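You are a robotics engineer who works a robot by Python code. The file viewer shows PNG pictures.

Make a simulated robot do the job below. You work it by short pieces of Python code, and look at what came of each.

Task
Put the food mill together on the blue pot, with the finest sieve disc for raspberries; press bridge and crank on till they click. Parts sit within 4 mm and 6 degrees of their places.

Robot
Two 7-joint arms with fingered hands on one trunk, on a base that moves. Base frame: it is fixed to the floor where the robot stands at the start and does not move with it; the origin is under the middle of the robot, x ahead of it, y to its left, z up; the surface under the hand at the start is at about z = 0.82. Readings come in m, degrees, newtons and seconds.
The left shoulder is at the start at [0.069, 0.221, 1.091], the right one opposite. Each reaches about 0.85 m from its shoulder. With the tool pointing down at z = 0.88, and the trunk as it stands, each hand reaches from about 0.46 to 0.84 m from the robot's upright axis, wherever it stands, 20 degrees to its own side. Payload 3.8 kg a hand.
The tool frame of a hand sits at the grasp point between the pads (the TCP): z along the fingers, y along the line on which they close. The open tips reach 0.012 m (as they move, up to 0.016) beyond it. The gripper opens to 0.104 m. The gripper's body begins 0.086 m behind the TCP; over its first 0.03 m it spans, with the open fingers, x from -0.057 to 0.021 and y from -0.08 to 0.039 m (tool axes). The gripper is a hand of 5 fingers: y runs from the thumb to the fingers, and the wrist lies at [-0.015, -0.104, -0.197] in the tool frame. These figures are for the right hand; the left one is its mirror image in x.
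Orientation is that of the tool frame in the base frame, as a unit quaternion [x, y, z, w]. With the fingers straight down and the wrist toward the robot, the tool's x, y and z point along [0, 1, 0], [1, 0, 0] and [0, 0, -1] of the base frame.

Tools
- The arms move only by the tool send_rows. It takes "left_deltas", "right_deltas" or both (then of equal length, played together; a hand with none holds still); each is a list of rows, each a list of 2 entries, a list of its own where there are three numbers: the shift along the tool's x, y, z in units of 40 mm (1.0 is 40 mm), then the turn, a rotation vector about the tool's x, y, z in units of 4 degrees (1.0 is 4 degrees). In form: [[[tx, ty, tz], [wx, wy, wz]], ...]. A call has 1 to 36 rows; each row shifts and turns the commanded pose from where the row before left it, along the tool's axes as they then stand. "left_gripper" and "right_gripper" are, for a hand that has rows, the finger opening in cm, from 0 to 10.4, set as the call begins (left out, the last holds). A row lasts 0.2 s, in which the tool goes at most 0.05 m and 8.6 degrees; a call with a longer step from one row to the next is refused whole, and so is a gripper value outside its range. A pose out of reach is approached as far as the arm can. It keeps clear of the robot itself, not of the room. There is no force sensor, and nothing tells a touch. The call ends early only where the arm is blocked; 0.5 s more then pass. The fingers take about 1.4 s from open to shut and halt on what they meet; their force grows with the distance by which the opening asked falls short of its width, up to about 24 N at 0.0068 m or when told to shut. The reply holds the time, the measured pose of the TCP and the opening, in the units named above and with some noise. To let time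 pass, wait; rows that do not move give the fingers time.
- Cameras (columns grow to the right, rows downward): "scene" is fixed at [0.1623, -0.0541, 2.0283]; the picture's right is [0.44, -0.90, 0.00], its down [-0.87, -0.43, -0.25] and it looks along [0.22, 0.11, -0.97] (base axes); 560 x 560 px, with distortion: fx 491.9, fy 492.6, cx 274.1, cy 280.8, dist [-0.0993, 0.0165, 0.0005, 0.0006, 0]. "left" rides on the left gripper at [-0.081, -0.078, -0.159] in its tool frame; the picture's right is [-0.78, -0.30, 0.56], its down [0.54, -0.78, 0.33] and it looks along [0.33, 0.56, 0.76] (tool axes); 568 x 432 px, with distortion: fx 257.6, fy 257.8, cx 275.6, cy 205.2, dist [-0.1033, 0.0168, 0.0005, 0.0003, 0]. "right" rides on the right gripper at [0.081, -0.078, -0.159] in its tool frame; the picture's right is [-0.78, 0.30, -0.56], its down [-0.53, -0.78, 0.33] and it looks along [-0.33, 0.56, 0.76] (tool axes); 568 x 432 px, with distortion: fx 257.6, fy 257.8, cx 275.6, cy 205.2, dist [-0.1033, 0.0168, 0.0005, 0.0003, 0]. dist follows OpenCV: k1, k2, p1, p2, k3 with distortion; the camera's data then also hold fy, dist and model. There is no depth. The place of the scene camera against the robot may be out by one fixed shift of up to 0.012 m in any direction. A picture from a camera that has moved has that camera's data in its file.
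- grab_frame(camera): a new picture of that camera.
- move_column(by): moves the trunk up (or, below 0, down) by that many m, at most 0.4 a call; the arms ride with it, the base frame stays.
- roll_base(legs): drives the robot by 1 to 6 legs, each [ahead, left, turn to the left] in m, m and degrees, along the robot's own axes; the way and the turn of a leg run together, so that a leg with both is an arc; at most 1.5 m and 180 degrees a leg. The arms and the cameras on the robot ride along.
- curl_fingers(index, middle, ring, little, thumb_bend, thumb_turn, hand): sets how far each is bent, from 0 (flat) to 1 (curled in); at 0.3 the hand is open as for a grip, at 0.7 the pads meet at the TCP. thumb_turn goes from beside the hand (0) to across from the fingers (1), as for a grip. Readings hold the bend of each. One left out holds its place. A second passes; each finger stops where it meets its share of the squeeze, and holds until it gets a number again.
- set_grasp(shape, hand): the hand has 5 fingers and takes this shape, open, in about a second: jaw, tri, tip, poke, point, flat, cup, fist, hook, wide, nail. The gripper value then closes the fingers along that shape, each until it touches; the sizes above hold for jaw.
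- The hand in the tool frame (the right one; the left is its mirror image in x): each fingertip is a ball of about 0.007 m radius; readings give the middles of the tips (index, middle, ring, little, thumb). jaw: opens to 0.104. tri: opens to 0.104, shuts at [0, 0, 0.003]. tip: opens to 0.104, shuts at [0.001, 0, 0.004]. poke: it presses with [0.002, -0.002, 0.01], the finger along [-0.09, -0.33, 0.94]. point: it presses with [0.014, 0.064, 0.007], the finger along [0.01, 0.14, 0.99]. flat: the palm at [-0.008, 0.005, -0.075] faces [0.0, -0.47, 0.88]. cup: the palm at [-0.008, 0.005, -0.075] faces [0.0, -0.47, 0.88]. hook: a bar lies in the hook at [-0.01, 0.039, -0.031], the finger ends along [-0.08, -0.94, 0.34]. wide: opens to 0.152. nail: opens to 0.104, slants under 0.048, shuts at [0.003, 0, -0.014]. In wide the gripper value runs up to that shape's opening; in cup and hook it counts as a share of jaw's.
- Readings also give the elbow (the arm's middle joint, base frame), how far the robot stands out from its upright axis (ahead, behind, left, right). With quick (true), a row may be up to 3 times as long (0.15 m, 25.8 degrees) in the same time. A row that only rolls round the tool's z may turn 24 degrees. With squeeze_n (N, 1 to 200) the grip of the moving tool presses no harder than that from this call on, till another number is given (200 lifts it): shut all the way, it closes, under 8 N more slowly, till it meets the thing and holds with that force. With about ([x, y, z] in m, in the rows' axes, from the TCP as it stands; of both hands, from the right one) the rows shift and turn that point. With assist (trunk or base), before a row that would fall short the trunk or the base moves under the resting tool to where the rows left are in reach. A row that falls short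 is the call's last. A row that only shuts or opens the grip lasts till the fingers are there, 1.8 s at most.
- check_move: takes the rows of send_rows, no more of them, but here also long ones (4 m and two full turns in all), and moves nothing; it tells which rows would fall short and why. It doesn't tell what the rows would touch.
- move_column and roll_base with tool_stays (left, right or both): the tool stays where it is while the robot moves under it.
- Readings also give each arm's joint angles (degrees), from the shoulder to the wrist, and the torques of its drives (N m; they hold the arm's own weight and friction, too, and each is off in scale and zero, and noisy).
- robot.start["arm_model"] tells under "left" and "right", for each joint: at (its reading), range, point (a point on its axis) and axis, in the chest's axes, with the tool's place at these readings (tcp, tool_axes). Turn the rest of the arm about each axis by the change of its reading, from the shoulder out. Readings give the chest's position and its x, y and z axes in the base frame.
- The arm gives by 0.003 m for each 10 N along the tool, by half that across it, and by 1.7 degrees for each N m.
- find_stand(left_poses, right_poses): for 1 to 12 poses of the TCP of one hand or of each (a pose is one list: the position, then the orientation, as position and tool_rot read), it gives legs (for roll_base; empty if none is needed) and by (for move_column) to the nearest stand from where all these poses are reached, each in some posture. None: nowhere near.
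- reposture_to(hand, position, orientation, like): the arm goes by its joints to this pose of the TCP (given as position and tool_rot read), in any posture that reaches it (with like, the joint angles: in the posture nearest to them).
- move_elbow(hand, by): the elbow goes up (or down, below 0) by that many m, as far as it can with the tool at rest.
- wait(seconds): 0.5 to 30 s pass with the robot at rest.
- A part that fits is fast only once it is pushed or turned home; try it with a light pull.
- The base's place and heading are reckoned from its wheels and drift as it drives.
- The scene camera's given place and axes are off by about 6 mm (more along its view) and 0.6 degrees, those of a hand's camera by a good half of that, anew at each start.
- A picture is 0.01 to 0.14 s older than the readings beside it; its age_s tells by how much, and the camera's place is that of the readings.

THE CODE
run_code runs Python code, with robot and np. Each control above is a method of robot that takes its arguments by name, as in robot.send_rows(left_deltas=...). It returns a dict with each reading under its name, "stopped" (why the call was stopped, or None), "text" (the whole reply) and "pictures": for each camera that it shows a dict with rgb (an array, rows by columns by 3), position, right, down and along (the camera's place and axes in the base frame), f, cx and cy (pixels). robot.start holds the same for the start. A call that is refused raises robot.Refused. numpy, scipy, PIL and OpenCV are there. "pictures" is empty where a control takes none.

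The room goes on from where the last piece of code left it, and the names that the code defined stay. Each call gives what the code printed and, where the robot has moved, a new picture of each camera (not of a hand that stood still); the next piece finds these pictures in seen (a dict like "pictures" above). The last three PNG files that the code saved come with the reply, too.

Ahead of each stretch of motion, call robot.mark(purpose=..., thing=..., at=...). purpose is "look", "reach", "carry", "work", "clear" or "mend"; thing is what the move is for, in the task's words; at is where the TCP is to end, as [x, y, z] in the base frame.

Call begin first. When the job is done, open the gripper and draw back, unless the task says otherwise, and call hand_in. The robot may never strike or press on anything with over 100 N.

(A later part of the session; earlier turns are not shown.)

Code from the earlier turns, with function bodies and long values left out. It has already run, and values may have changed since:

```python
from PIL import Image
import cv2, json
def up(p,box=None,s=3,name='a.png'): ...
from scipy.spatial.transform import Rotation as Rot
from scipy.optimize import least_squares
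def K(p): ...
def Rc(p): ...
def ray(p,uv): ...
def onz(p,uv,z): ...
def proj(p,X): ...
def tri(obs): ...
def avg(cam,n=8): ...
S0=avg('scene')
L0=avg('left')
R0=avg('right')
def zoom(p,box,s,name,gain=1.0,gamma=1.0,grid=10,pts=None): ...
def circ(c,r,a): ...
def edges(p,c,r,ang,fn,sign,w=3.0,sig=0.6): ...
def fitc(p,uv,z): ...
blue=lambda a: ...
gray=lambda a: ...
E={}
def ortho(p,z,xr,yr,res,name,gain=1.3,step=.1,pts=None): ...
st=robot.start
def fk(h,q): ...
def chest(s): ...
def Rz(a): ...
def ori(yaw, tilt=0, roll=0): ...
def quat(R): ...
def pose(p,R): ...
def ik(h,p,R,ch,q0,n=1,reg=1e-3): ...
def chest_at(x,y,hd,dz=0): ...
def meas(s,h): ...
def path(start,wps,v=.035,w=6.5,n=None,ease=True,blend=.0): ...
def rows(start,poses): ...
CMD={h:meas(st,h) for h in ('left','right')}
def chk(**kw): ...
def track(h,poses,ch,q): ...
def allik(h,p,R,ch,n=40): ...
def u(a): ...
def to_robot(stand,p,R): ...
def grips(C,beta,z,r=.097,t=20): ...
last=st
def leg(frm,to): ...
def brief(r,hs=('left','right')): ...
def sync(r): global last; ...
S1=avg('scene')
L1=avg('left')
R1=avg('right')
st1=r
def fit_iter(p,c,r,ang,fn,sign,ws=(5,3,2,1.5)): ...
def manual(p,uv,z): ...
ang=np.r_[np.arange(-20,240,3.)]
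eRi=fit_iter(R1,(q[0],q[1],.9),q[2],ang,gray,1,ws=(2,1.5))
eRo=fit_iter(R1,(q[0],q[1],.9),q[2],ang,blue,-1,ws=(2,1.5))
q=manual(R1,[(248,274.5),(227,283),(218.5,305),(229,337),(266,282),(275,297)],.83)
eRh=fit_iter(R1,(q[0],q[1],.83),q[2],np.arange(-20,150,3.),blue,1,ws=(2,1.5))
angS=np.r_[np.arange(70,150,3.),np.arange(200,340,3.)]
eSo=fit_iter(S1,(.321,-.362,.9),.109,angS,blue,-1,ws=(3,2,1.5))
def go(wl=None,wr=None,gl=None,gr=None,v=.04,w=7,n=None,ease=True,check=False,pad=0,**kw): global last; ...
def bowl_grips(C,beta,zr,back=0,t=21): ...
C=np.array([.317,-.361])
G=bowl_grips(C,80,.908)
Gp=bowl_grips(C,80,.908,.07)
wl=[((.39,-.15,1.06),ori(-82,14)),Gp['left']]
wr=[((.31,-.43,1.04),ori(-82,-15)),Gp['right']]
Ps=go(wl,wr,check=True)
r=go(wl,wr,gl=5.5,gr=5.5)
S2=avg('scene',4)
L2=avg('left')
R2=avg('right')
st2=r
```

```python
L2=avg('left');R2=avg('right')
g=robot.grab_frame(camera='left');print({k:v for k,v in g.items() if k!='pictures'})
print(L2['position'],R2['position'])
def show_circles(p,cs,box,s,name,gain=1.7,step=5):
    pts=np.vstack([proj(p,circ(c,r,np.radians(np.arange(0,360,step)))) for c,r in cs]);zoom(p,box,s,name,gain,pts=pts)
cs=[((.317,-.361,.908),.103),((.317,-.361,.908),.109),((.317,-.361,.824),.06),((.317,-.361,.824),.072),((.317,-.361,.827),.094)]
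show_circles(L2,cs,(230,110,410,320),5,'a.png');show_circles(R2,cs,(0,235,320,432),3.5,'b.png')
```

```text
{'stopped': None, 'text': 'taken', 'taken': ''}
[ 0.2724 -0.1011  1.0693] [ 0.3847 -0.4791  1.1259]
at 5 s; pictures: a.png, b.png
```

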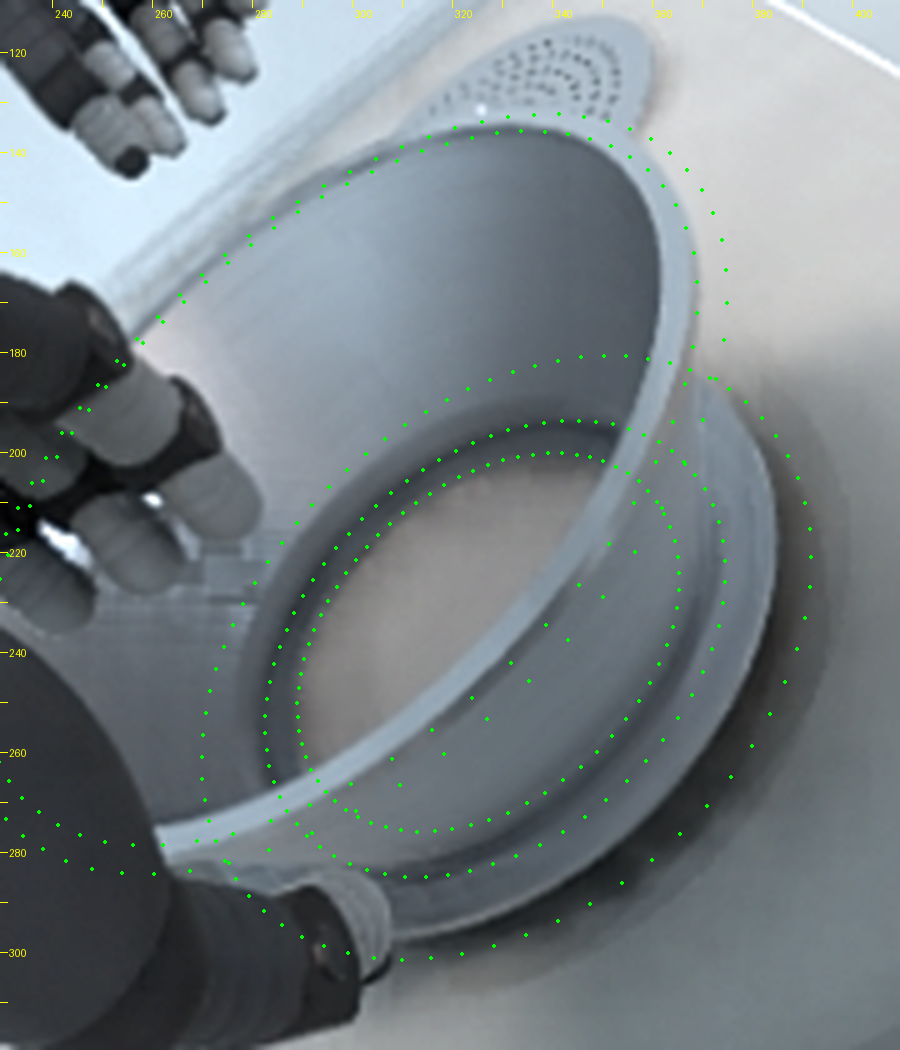

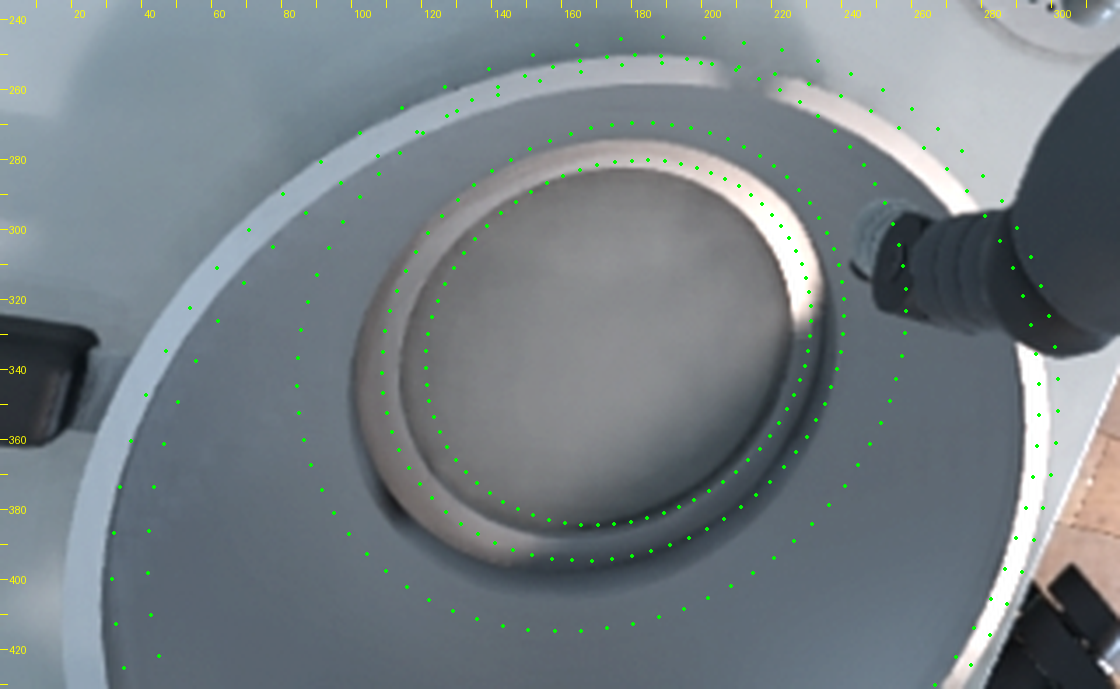

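```python
V={}
def addv(name,p,cam,stand): V[name]=dict(p=p,cam=cam,stand=stand)
addv('S',S2,'scene',None);addv('S0',S0,'scene',None)
for n,p,c,s in [('L0',L0,'left',0),('R0',R0,'right',0),('L1',L1,'left',1),('R1',R1,'right',1),('L2',L2,'left',1),('R2',R2,'right',1)]: addv(n,p,c,s)
PAR={'left':np.zeros(6),'right':np.zeros(6),'scene':np.zeros(6),'st0':np.zeros(3),'st1':np.zeros(3)}
def cor(p,cam,stand=None,P=None):
    P=P or PAR;q=dict(p);R=Rc(p);x=P[cam]
    pos=np.array(p['position'])+R@x[:3];R=R@Rot.from_rotvec(x[3:]).as_matrix()
    if stand is not None and 'st%d'%stand in P:
        s=P['st%d'%stand];M=Rot.from_rotvec([0,0,s[2]]).as_matrix();pos=M@pos+[s[0],s[1],0];R=M@R
    q['position']=pos;q['right'],q['down'],q['along']=R.T
    return q
def cv_(n,P=None): v=V[n];return cor(v['p'],v['cam'],v['stand'],P)
def tipsw(s,h):
    p,R=meas(s,h);return np.array(s[h+'_fingertips'])@R.T+p
zoom(R2,(235,170,345,325),6,'a.png',2,pts=proj(R2,tipsw(st2,'right')))
zoom(L2,(215,170,325,325),6,'b.png',2,pts=proj(L2,tipsw(st2,'left')))
zoom(L2,(225,90,295,155),10,'c.png',2,pts=proj(L2,tipsw(st2,'right')))
print(proj(R2,tipsw(st2,'right')),proj(L2,tipsw(st2,'left')),proj(L2,tipsw(st2,'right')))
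for n,s,h in (('L0',st,'left'),('R0',st,'right'),('L1',st1,'left'),('R1',st1,'right'),('L2',st2,'left'),('R2',st2,'right')):
    p,R=meas(s,h);print(n,R.T@(V[n]['p']['position']-p),(R.T@Rc(V[n]['p']))[:,2])
```

```text
[[276.2949 214.3131]
 [291.8665 224.44  ]
 [307.6532 231.8845]
 [331.7332 236.1358]
 [253.7828 299.3106]] [[274.2347 213.373 ]
 [258.7085 224.1184]
 [241.1876 231.3699]
 [217.9606 235.474 ]
 [297.2175 297.6781]] [[262.136  138.532 ]
 [270.0008 132.0603]
 [275.8898 124.4375]
 [279.7039 111.5765]
 [255.0295 141.5226]]
L0 [-0.0808 -0.0783 -0.1578] [0.3308 0.5564 0.7624]
R0 [ 0.0811 -0.0792 -0.1567] [-0.3342  0.5571  0.7602]
L1 [-0.0828 -0.0806 -0.1572] [0.3329 0.5564 0.7612]
R1 [ 0.0799 -0.0793 -0.1585] [-0.3337  0.5555  0.7617]
L2 [-0.0801 -0.0778 -0.1572] [0.3324 0.5566 0.7613]
R2 [ 0.0809 -0.0779 -0.1598] [-0.334   0.5553  0.7617]
at 5 s; pictures: a.png, b.png, c.png
```

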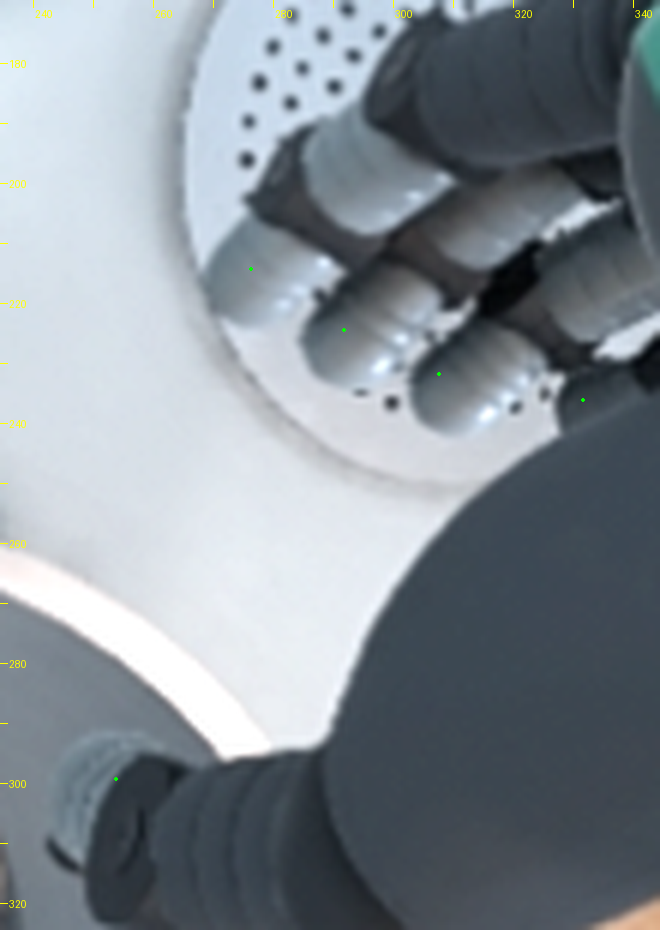

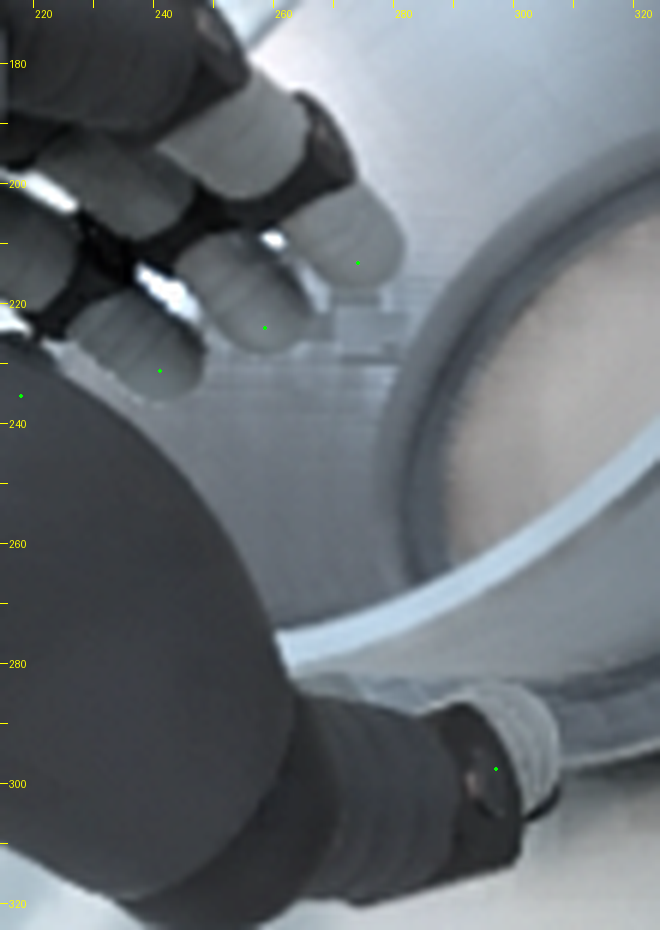

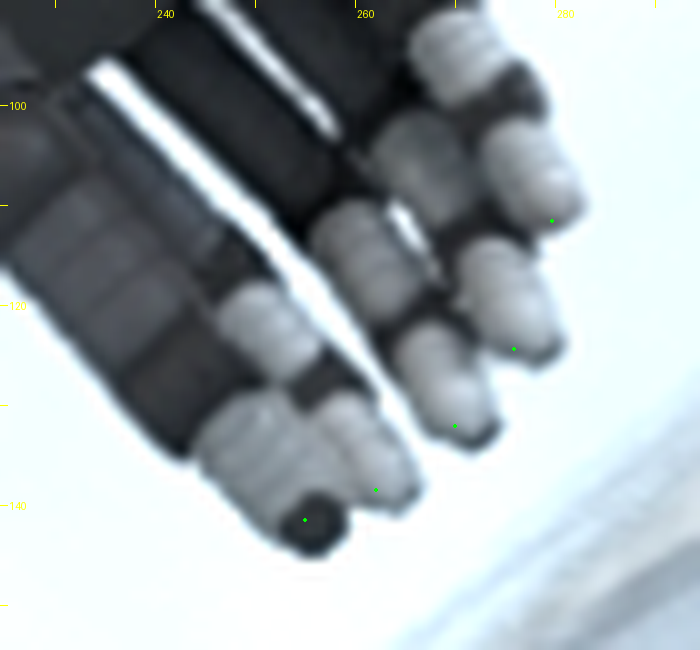

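```python
# card plane from corners
BL=tri([(L0,(412,170)),(R0,(71,192)),(L1,(304.5,383))])
BR=tri([(L1,(446,163)),(R1,(94,220)),(S2,(359.5,297))])
TR=tri([(L1,(302,21.5)),(S2,(414,208.5))])
TL=tri([(S2,(243.5,112.5)),(R0,(189,-1))])
print(BL,BR,TR,TL,sep='\n')
def rect(p,o,ex,ey,W,H,res):
    a,b=np.meshgrid(np.arange(W)*res,np.arange(H)*res)
    X=o+a.ravel()[:,None]*ex+b.ravel()[:,None]*ey
    uv=proj(p,X).astype(np.float32);c=(X-np.array(p['position']))@Rc(p)
    uv[(c[:,2]<=0)|(np.hypot(c[:,0],c[:,1])>1.9*c[:,2])]=-10
    return cv2.remap(p['rgb'],uv[:,0].reshape(H,W),uv[:,1].reshape(H,W),cv2.INTER_CUBIC)
ex=BR[0]-BL[0];ex/=np.linalg.norm(ex);ey=BR[0]-TR[0];ey-=ex*(ex@ey);Lh=np.linalg.norm(ey);ey/=Lh
o=BL[0]-ey*(Lh+.02)-ex*.02
names=['S','L0','R0','L1','R1']
RI={n:rect(V[n]['p'],o,ex,ey,500,370,.001) for n in names}
Image.fromarray(np.vstack([np.hstack([RI['S'],RI['L0'],RI['R0']]),np.hstack([RI['L1'],RI['R1'],RI['R1']*0])])).save('a.png')
```

```text
(array([0.5306, 0.2859, 0.8329]), [array([1.4, 2. ]), array([2.7, 0.7]), array([-2.7,  1. ])])
(array([ 0.4889, -0.1276,  0.8329]), [array([-1.3, -0.6]), array([-0. , -1.4]), array([-0.8,  1.5])])
(array([ 0.6391, -0.142 ,  1.0877]), [array([-5.2,  1.3]), array([0.5, 2.9])])
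(array([0.6951, 0.2786, 1.078 ]), [array([2.6, 0.8]), array([-4.8, -4.4])])
at 5 s; pictures: a.png
```

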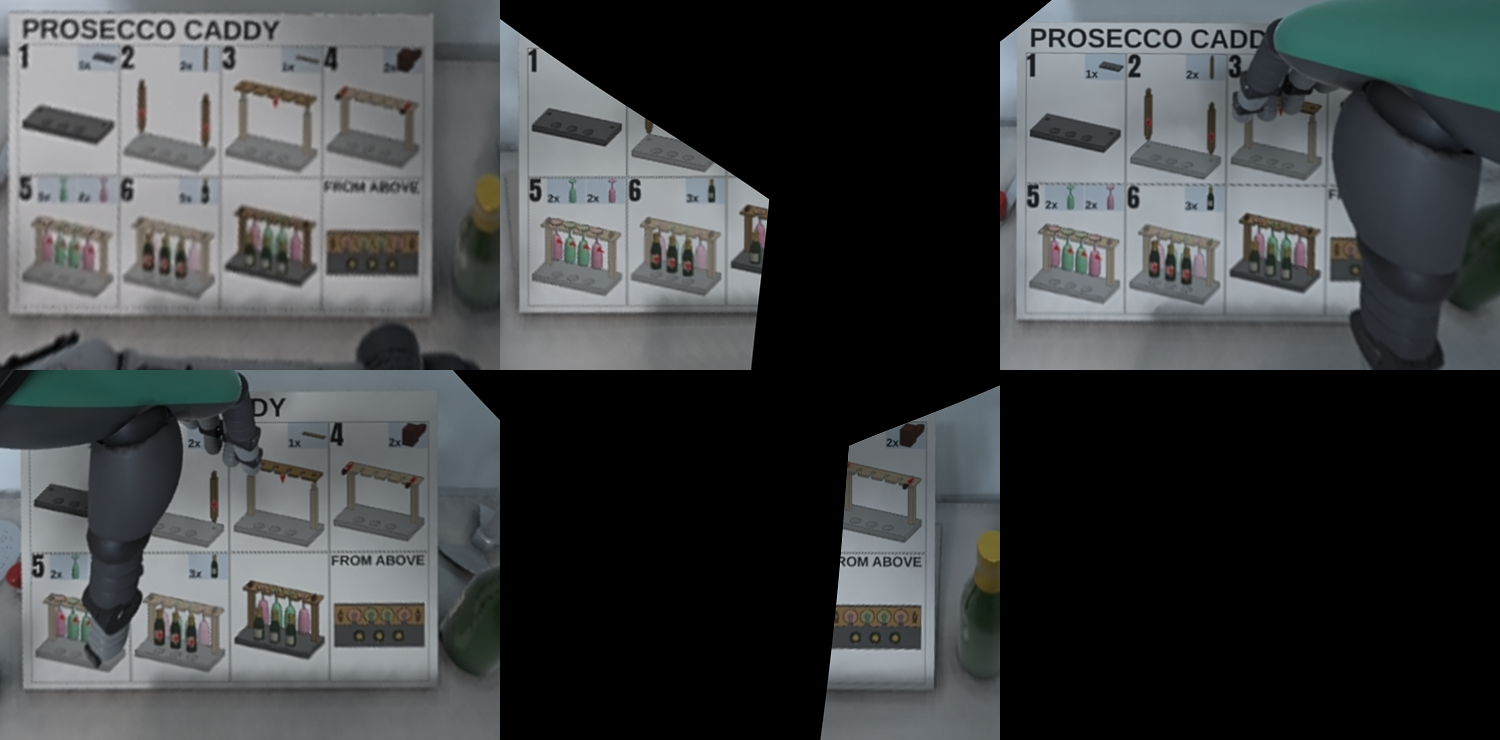

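```python
def match_plane(names,o,ex,ey,W,H,res,centers,half=20,srch=18,thr=.85):
    I={n:cv2.GaussianBlur(cv2.cvtColor(rect(V[n]['p'],o,ex,ey,W,H,res),cv2.COLOR_RGB2GRAY).astype(np.float32),(0,0),1.0 if V[n]['cam']=='scene' else 1.5) for n in names}
    out=[]
    for a,b in centers:
        T=I[names[0]][b-half:b+half+1,a-half:a+half+1]
        ob=[(names[0],proj(V[names[0]]['p'],o+a*res*ex+b*res*ey))]
        for n in names[1:]:
            x0=max(a-half-srch,0);y0=max(b-half-srch,0)
            Wn=I[n][y0:b+half+srch+1,x0:a+half+srch+1]
            m=cv2.matchTemplate(Wn,T,cv2.TM_CCOEFF_NORMED);j,i=np.unravel_index(np.argmax(m),m.shape)
            if m[j,i]<thr or i in(0,m.shape[1]-1) or j in (0,m.shape[0]-1): continue
            if Wn[j:j+2*half+1,i:i+2*half+1].min()<2: continue
            dx=.5*(m[j,i-1]-m[j,i+1])/(m[j,i-1]-2*m[j,i]+m[j,i+1]);dy=.5*(m[j-1,i]-m[j+1,i])/(m[j-1,i]-2*m[j,i]+m[j+1,i])
            ob.append((n,proj(V[n]['p'],o+(x0+i+dx+half)*res*ex+(y0+j+dy+half)*res*ey)))
        if len(ob)>1: out.append(ob)
    return out
cen=[(a,b) for a in range(35,420,47) for b in (40,65,110,150,190,240,285)]
PT=match_plane(['S','L0','R0','L1','R1'],o,ex,ey,500,370,.001,cen)
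print(len(PT),{n:sum(any(k==n for k,_ in ob) for ob in PT) for n in V})
print(tri([(R0,(89.5,323.5)),(L1,(423,380.5)),(S2,(232.5,275.5))]),tri([(R1,(128,311.5)),(L2,(355.5,398)),(S2,(351,352))]))
o2=np.array([.47,.25,.838])
Image.fromarray(np.clip(1.8*np.vstack([np.hstack([rect(V[n]['p'],o2,np.array([0,-1,0]),np.array([-1,0,0]),480,300,.001) for n in ns]) for ns in (['S0','L0','R0'],['L1','R1','L2'])]),0,255).astype(np.uint8)).save('a.png')
```

```text
57 {'S': 57, 'S0': 0, 'L0': 18, 'R0': 37, 'L1': 40, 'R1': 10, 'L2': 0, 'R2': 0}
(array([0.3945, 0.1692, 0.8616]), [array([ 0.8, -0.4]), array([-3.4,  4.8]), array([2. , 1.8])]) (array([ 0.3539, -0.1636,  0.8582]), [array([0.8, 0.2]), array([-0.6,  3.7]), array([0.2, 0.6])])
at 5 s; pictures: a.png
```

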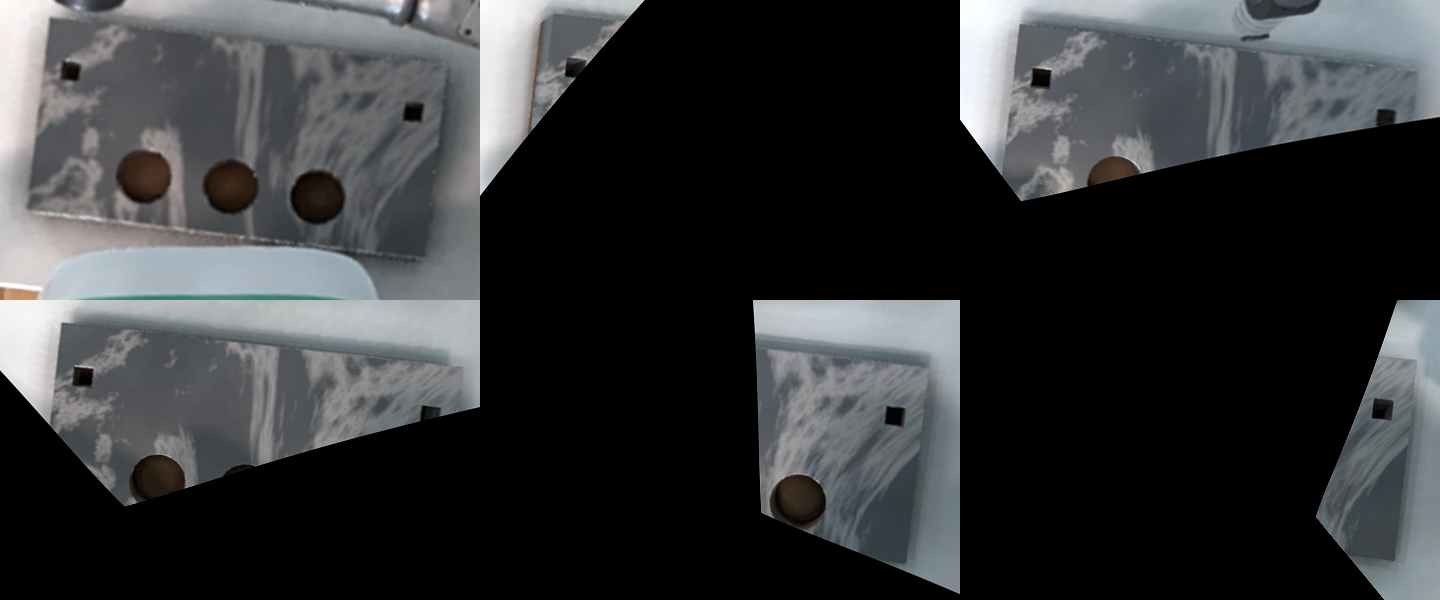

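```python
o2=np.array([.47,.25,.852]);e1=np.array([0,-1.,0]);e2=np.array([-1.,0,0])
cen=[(72,72),(110,50),(60,110),(90,145),(155,140),(235,60),(255,110),(320,70),(350,100),(385,85),(412,112),(370,150),(405,160),(380,200),(300,130),(160,65)]
PM=match_plane(['S0','L0','R0','L1','R1','L2'],o2,e1,e2,480,300,.001,cen,half=17,srch=16,thr=.8)
print(len(PM),{n:sum(any(k==n for k,_ in ob) for ob in PM) for n in V})
def trace(p,uv,z,ang,fn=gray,sign=1,ws=(2.5,1.5)):
    q=manual(p,uv,z);return fit_iter(p,(q[0],q[1],z),q[2],np.array(ang,float),fn,sign,ws)
def near(e,uv,d):
    # keep the edge points within d px of the polyline uv
    uv=np.array(uv,float);D=np.vstack([np.linspace(a,b,30) for a,b in zip(uv[:-1],uv[1:])])
    return e[np.min(np.linalg.norm(e[:,None]-D[None],axis=2),1)<d]
A3=np.arange(0,360,4.)
CE=[]  # (circle, view, edge points)
def addc(cn,vn,uv,z,sign,fn=gray,d=7):
    e=near(trace(V[vn]['p'],uv,z,A3,fn,sign),uv,d);CE.append((cn,vn,e));return e
a=addc('ri','R2',[(29,430),(28,400),(36,363),(70,311),(120,274),(160,260),(195,258.5)],.908,1)
b=addc('ri','R2',[(291,345),(291,365),(286,395),(270,428)],.908,1)
c=addc('rh','R2',[(113,340),(125,308),(150,288),(180,282),(205,290),(223,312)],.824,1)
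zoom(R2,(0,235,320,432),3.5,'b.png',1.7,pts=np.r_[a,b,c])
a=addc('ri','L2',[(322,136),(340,136),(355,144),(362,163),(359,185),(352,203)],.908,1)
b=addc('ri','L2',[(262,274),(285,267),(305,255),(325,238),(345,214)],.908,1)
c=addc('rh','L2',[(291,262),(289,245),(298,225),(315,209),(335,201),(348,203)],.824,1)
d=addc('rf','L2',[(374,191),(382,205),(385,220),(381,242),(366,266),(345,285),(325,294),(310,297)],.827,-1,blue)
zoom(L2,(230,110,410,320),5,'a.png',1.7,pts=np.r_[a,b,c,d])
CE.append(('ri','R1',eRi))
addc('rh','R1',[(229,337),(220,318),(218.5,300),(227,283),(248,274.5),(266,282),(275,297)],.824,1,blue,5)
addc('rf','R1',[(208,280),(202.5,296),(201,312),(203,328),(210,343)],.827,-1,blue,4)
e=fit_iter(S2,(.321,-.358,.908),.110,np.r_[np.arange(110,350,4.)],blue,-1,ws=(2,1.5));CE.append(('ro','S',e))
CE.append(('ro','R1',eRo))
for n in 'LRS': CE.append(('disc',{'L':'L0','R':'R0','S':'S0'}[n],E['disc'+n]))
CE.append(('pot','L0',E['potL']));CE.append(('pot','S0',E['potS']))
zoom(S2,(370,345,490,465),7,'c.png',1.7,pts=e)
```

```text
14 {'S': 0, 'S0': 14, 'L0': 0, 'R0': 11, 'L1': 10, 'R1': 7, 'L2': 2, 'R2': 0}
at 5 s; pictures: b.png, a.png, c.png
```

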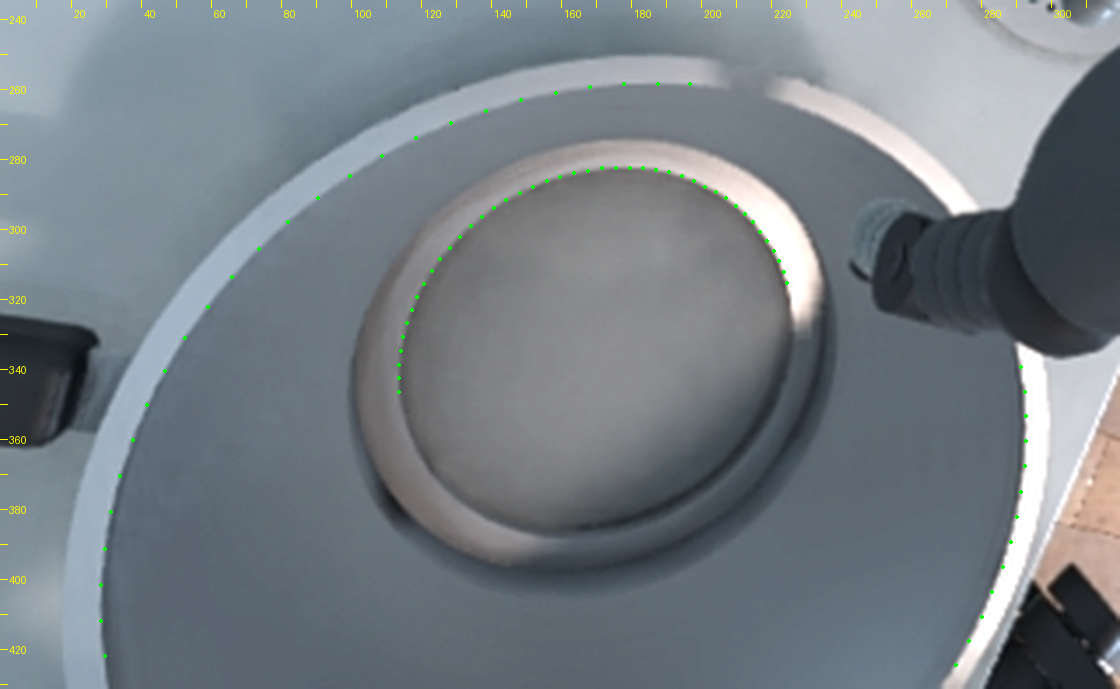

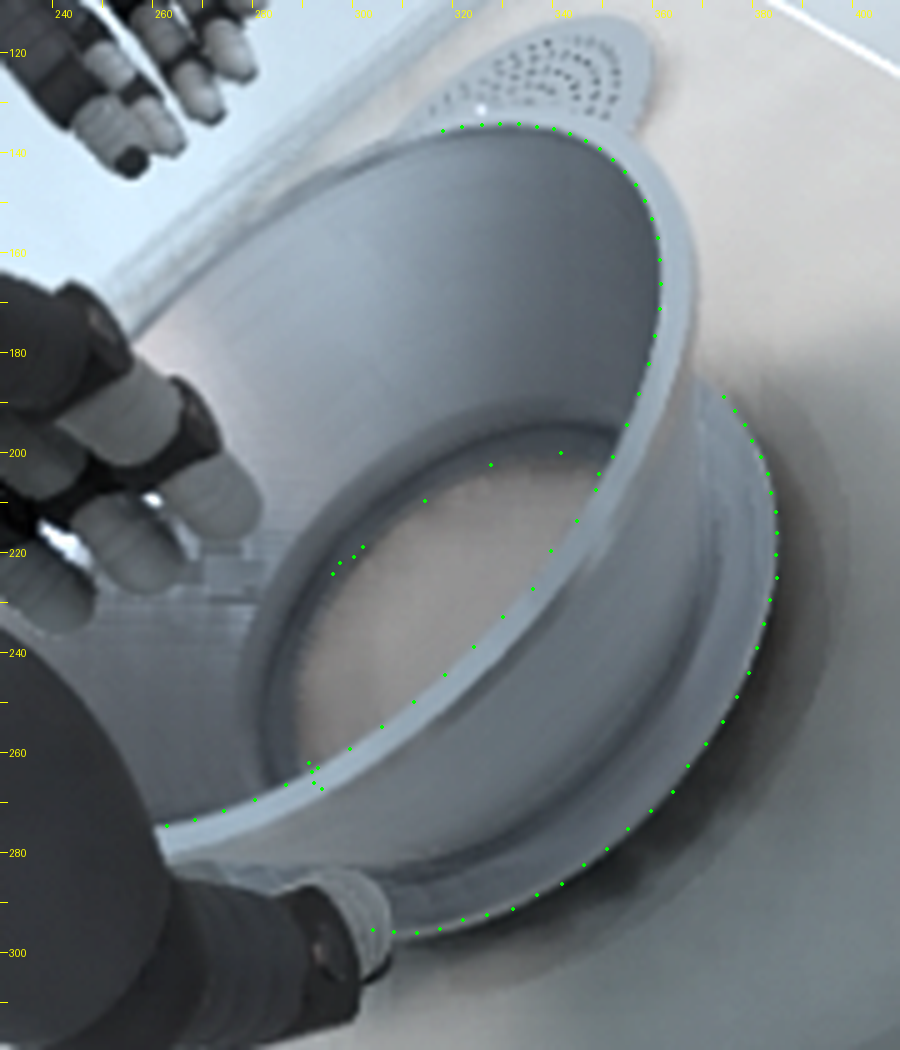

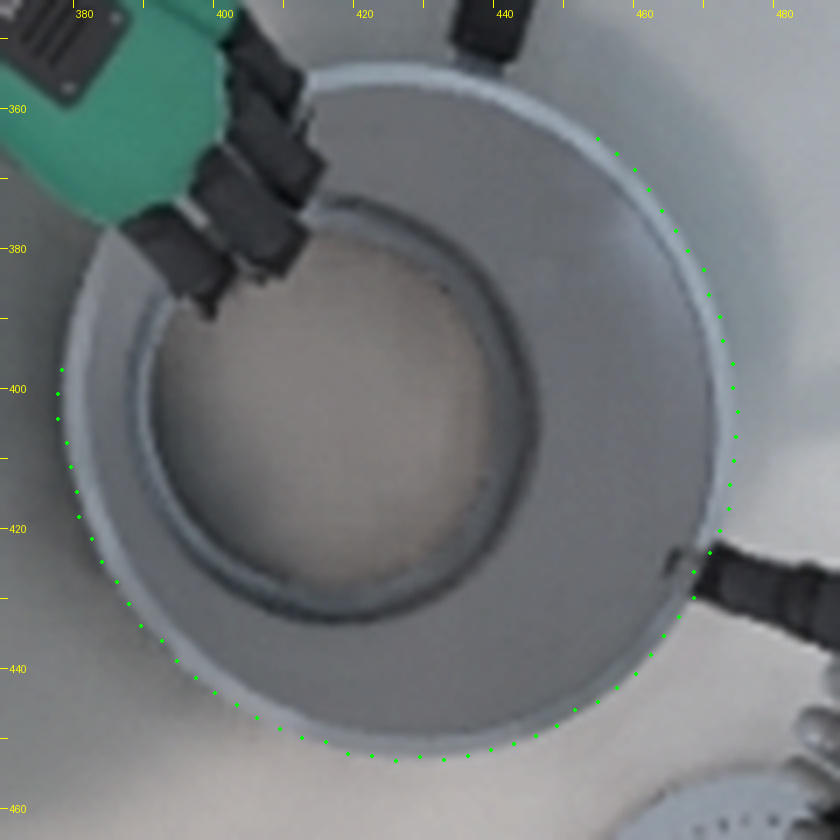

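```python
# circle: (object, z-param, r-param)
GEO={'bowl':np.array([.322,-.358]),'zrim':np.array([.908]),'ri':np.array([.103]),'ro':np.array([.109]),'zh':np.array([.824]),'rh':np.array([.06]),'zf':np.array([.827]),'rf':np.array([.094]),
     'disc':np.array([.675,.44]),'zd':np.array([.823]),'rd':np.array([.0705]),'pot':np.array([.37,.442]),'zp':np.array([.915]),'rp':np.array([.084])}
CDEF={'ri':('bowl','zrim','ri'),'ro':('bowl','zrim','ro'),'rh':('bowl','zh','rh'),'rf':('bowl','zf','rf'),'disc':('disc','zd','rd'),'pot':('pot','zp','rp')}
NOM={'left':np.array([-.081,-.078,-.159]),'right':np.array([.081,-.078,-.159])}
NR={h:np.mean([meas(s,h)[1].T@Rc(V[n]['p']) for n,s in zip(ns,(st,st1,st2))],0) for h,ns in (('left',('L0','L1','L2')),('right',('R0','R1','R2')))}
NR={h:Rot.from_matrix(m).as_matrix() for h,m in NR.items()}
def toolcam(h,P=None):
    p=dict(L0);p['position']=NOM[h];p['right'],p['down'],p['along']=NR[h].T
    return cor(p,h,None,P)
TIPS=[('right',np.array(st2['right_fingertips'])[:3],np.array([(275.5,216),(291.5,226),(308.5,234)])),('left',np.array(st2['left_fingertips'])[:3],np.array([(274,209.7),(258.5,220.5),(240.5,228.5)]))]
XT=[('L2',tipsw(st2,'right')[:4],np.array([(262.3,136.5),(270.3,130),(276.7,121.8),(279,108)]))]
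def normed(p,uv): 
    return ray(p,uv)@Rc(p)
def solve(free_st,ptsets,verbose=True,fixed=()):
    keys=[k for k in ['left','right','scene']+free_st if k not in fixed]
    gk=list(GEO);x0=np.concatenate([PAR[k] for k in keys]+[GEO[k] for k in gk])
    obs=[ob for s in ptsets for ob in s];names=list(V)
    D=np.zeros((len(obs),len(names),3));M=np.zeros((len(obs),len(names)))
    for i,ob in enumerate(obs):
        for n,uv in ob: D[i,names.index(n)]=normed(V[n]['p'],uv)[0];M[i,names.index(n)]=1
    DC=[normed(V[vn]['p'],e) for cn,vn,e in CE]
    F=np.array([V[n]['p']['f'] for n in names])
    def unpack(x):
        P=dict(PAR);G={};i=0
        for k in keys: P[k]=x[i:i+len(PAR[k])];i+=len(PAR[k])
        for k in gk: G[k]=x[i:i+len(GEO[k])];i+=len(GEO[k])
        return P,G
    def f(x,parts=False):
        P,G=unpack(x);cs={n:cv_(n,P) for n in names};Rs=np.array([Rc(cs[n]) for n in names]);O=np.array([cs[n]['position'] for n in names])
        d=np.einsum('vij,pvj->pvi',Rs,D);W=(np.eye(3)-d[...,:,None]*d[...,None,:])*M[...,None,None]
        wv=(F/np.linalg.norm(O-[.5,0,.85],axis=1))**2
        X=np.linalg.solve(np.einsum('pvij,v->pij',W,wv),np.einsum('pvij,vj,v->pi',W,O,wv)[...,None])[...,0]
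        dv=X[:,None]-O[None];e=np.einsum('pvij,pvj->pvi',W,dv)/np.linalg.norm(dv,axis=2)[...,None]*F[None,:,None]
        out={'pts':e[M>0].ravel()/.6}
        for k,((cn,vn,_),dc) in enumerate(zip(CE,DC)):
            ob,zk,rk=CDEF[cn];p=cs[vn];dd=dc@Rc(p).T;t=(G[zk][0]-p['position'][2])/dd[:,2];Q=p['position']+dd*t[:,None]
            out['%s/%s/%d'%(cn,vn,k)]=(np.hypot(*(Q[:,:2]-G[ob]).T)-G[rk][0])/t*p['f']/.5*min(1,np.sqrt(15/len(t)))
        out['tips']=np.concatenate([(proj(toolcam(h,P),X_)-uv).ravel()/1.0 for h,X_,uv in TIPS]+[(proj(cs[n],X_)-uv).ravel()/1.5 for n,X_,uv in XT])
        pr=[P[k]/np.r_[[.003]*3,[.005]*3] for k in ('left','right')]+[P['scene']/np.r_[[.009,.009,.012],[.009]*3]]+[P[k]/[.015,.015,.02] for k in free_st]
        out['prior']=np.concatenate(pr)
        return (out,X) if parts else np.concatenate(list(out.values()))
    s=least_squares(f,x0,loss='soft_l1',x_scale=.001,max_nfev=40)
    P,G=unpack(s.x);PAR.update(P);GEO.update(G);out,X=f(s.x,True)
    sd=np.sqrt(np.diag(np.linalg.pinv(s.jac.T@s.jac)));Ps,Gs=unpack(sd)
    if verbose:
        print({k:round(float(np.sqrt(np.mean(v**2))),2) for k,v in out.items()})
        for k in keys: print(k,(PAR[k]*1000).round(1),'+-',(Ps[k]*1000).round(1))
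        print({k:(GEO[k].round(4).tolist(),(Gs[k]*1000).round(1).tolist()) for k in gk})
    return X
X=solve(['st0'],[PT,PM]);print(X[len(PT):,2])
```

```text
{'pts': 1.07, 'ri/R2/0': 0.18, 'ri/R2/1': 0.31, 'rh/R2/2': 0.17, 'ri/L2/3': 0.33, 'ri/L2/4': 0.89, 'rh/L2/5': 2.72, 'rf/L2/6': 0.63, 'ri/R1/7': 0.13, 'rh/R1/8': 0.28, 'rf/R1/9': 0.87, 'ro/S/10': 0.4, 'ro/R1/11': 0.31, 'disc/L0/12': 0.18, 'disc/R0/13': 0.14, 'disc/S0/14': 0.16, 'pot/L0/15': 0.34, 'pot/S0/16': 0.33, 'tips': 1.03, 'prior': 0.75}
left [ 1.3  0.4  0.8 -6.7 -4.3  6.1] +- [0.6 0.7 0.8 2.1 2.2 1.2]
right [-0.8 -0.7  4.3  3.6  4.3 -2.7] +- [0.6 0.6 0.7 1.8 1.7 1.3]
scene [ 5.3  6.  17.3  0.2  1.  -8.6] +- [3.  3.5 1.4 3.  2.6 1.6]
st0 [-2.2 -1.6  4. ] +- [0.4 1.  1.7]
{'bowl': ([0.321, -0.3602], [0.4, 0.4]), 'zrim': ([0.9124], [0.5]), 'ri': ([0.1007], [0.2]), 'ro': ([0.1072], [0.2]), 'zh': ([0.8229], [0.6]), 'rh': ([0.0598], [0.2]), 'zf': ([0.8328], [0.9]), 'rf': ([0.0904], [0.4]), 'disc': ([0.6699, 0.4404], [1.8, 1.5]), 'zd': ([0.8234], [2.2]), 'rd': ([0.0703], [0.3]), 'pot': ([0.3633, 0.4437], [1.1, 1.2]), 'zp': ([0.9173], [2.3]), 'rp': ([0.0834], [0.5])}
[0.8549 0.8515 0.8506 0.8499 0.8521 0.8505 0.8491 0.8488 0.8488 0.8507 0.8517 0.8508 0.8484 0.8525]
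at 5 s; pictures: none, as the robot has not moved
```

```python
CE=[c for i,c in enumerate(CE) if i!=5]
def bowl_grips(C,beta,zr,back=0,t=21):
    out={}
    for h,s in (('left',1),('right',-1)):
        R=ori(beta-180,s*t)
        p=np.array([C[0],C[1],zr-.023])+s*.0935*u(beta)-s*.006*R[:,0]-back*R[:,2]
        out[h]=(p,R)
    return out
C=GEO['bowl'].copy();G=bowl_grips(C,80,.9124)
r=go([G['left']],[G['right']],v=.025)
r=robot.send_rows(left_deltas=[[[0,0,0],[0,0,0]]],right_deltas=[[[0,0,0],[0,0,0]]],left_gripper=0,right_gripper=0);last=r
brief(r);print(r['left_fingertips'],r['right_fingertips'],r['left_bend'],r['right_bend'],sep='\n')
```

```text
t 6.7 stopped None base [-0.0694, -0.0301, -35.0] chest [-0.0457, -0.0479, 1.0989]
left [ 0.3307 -0.2678  0.8912] err mm [-0.6 -0.7  1.8] deg [-0.  -0.   0.3] open 0.0542 q [-43.9, 127.9, 42.4, 124.6, 120.8, -5.5, -25.4] elbow [0.3818, 0.1929, 1.1792]
right [ 0.3103 -0.4509  0.8898] err mm [-0.3  2.4  0.4] deg [-0.1  0.2 -0.1] open 0.0547 q [114.4, 34.4, -102.8, 91.9, -93.3, 92.8, -58.6] elbow [-0.0111, -0.5122, 1.1377]
t 9.6 stopped None base [-0.0694, -0.03, -35.0] chest [-0.0455, -0.0478, 1.0989]
left [ 0.3301 -0.2662  0.8896] err mm [-1.2  0.9  0.2] deg [-0.1 -0.1 -0. ] open 0.0001 q [-44.1, 127.6, 42.6, 124.7, 120.8, -5.8, -25.6] elbow [0.3798, 0.1912, 1.1798]
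right [ 0.3106 -0.4511  0.8898] err mm [-0.   2.2  0.4] deg [0.1 0.2 0. ] open 0.0 q [114.4, 34.5, -102.8, 92.0, -93.4, 92.7, -58.7] elbow [-0.0111, -0.5122, 1.1377]
[[-0.004, 0.0015, 0.0038], [0.0104, 0.0007, 0.002], [0.0282, 0.0029, 0.0015], [0.042, 0.006, -0.0122], [-0.0001, -0.0113, 0.0019]]
[[0.0057, 0.0021, 0.0044], [-0.0102, 0.0046, 0.0038], [-0.0276, 0.0013, 0.0006], [-0.0436, 0.0017, -0.0118], [-0.0007, -0.0088, 0.0032]]
[0.71, 0.72, 0.71, 0.71, 0.67, 1.0]
[0.7, 0.71, 0.71, 0.72, 0.7, 1.0]
at 10 s; pictures: scene, right, left
```

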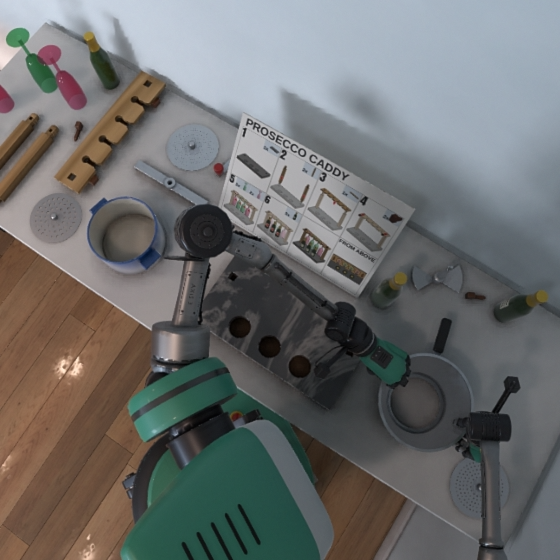

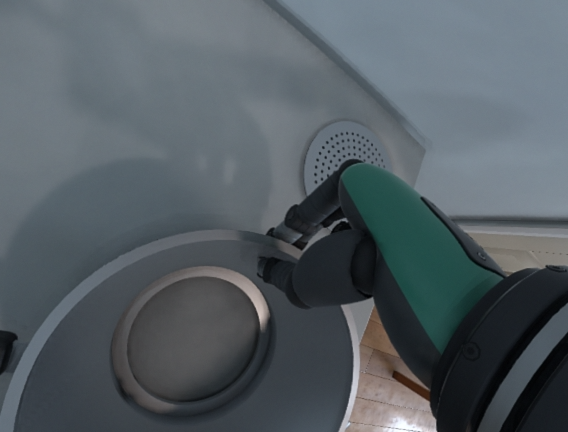

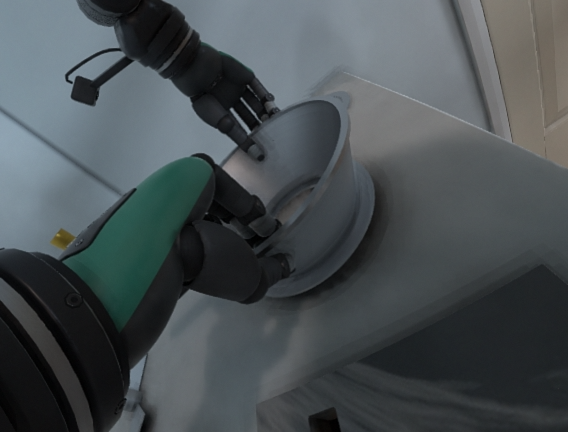

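```python
L3=avg('left',5);R3=avg('right',5);st3=last
def T(*obs): 
    X,e=tri([(cv_(n),uv) for n,uv in obs]);return X.round(4).tolist(),np.abs(e).max()
print('pin top',T(('L0',(304,161.7)),('R0',(46.3,69.5)),('S0',(191.3,143.3))))
print('knob top',T(('L0',(353,138.5)),('R0',(88.5,116)),('S0',(218,167.3))))
print('bridge R far',T(('L0',(388.5,172.3)),('R0',(55.5,168.5))),'near',T(('L0',(394.7,183)),('R0',(41.5,179.5))))
print('bridge R lip bottom',T(('L0',(396.5,187)),('R0',(44.5,185.5))))
print('bridge L far',T(('L0',(280.5,228.5)),('S0',(139,159.5))),'near',T(('L0',(284,238.5)),('S0',(133.7,166))))
print('boss',T(('L0',(331.2,206.5)),('S0',(169.3,182.3))))
for z in (.84,.845,.85): print(z,manual(cv_('L0'),[(331,199),(338.7,205),(332,214.3),(323.5,208)],z),onz(cv_('L0'),(346.5,115.7),z))
print('shaft top',T(('L1',(386.5,31)),('R1',(208.5,114.5)),('S',(450.5,266.5))))
zoom(L0,(315,190,350,225),24,'a.png',1.4,grid=5);zoom(L0,(330,100,375,160),16,'b.png',1.4,grid=5);zoom(L1,(185,350,310,432),8,'c.png',1.8)
```

```text
pin top ([0.6699, 0.4405, 0.8411], np.float64(0.2))
knob top ([0.6332, 0.337, 0.8567], np.float64(0.6))
bridge R far ([0.5445, 0.3219, 0.839], np.float64(0.0)) near ([0.5212, 0.324, 0.8399], np.float64(0.1))
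bridge R lip bottom ([0.5224, 0.3238, 0.8193], np.float64(0.5))
bridge L far ([0.5672, 0.5434, 0.8394], np.float64(0.3)) near ([0.5434, 0.5439, 0.8416], np.float64(0.2))
boss ([0.5427, 0.4323, 0.849], np.float64(0.2))
0.84 [0.5479 0.4349 0.0147] [0.7027 0.32   0.84  ]
0.845 [0.5452 0.4339 0.0145] [0.6981 0.3204 0.845 ]
0.85 [0.5424 0.4329 0.0144] [0.6934 0.3208 0.85  ]
shaft top ([0.6266, -0.2857, 0.9325], np.float64(0.8))
at 10 s; pictures: a.png, b.png, c.png
```

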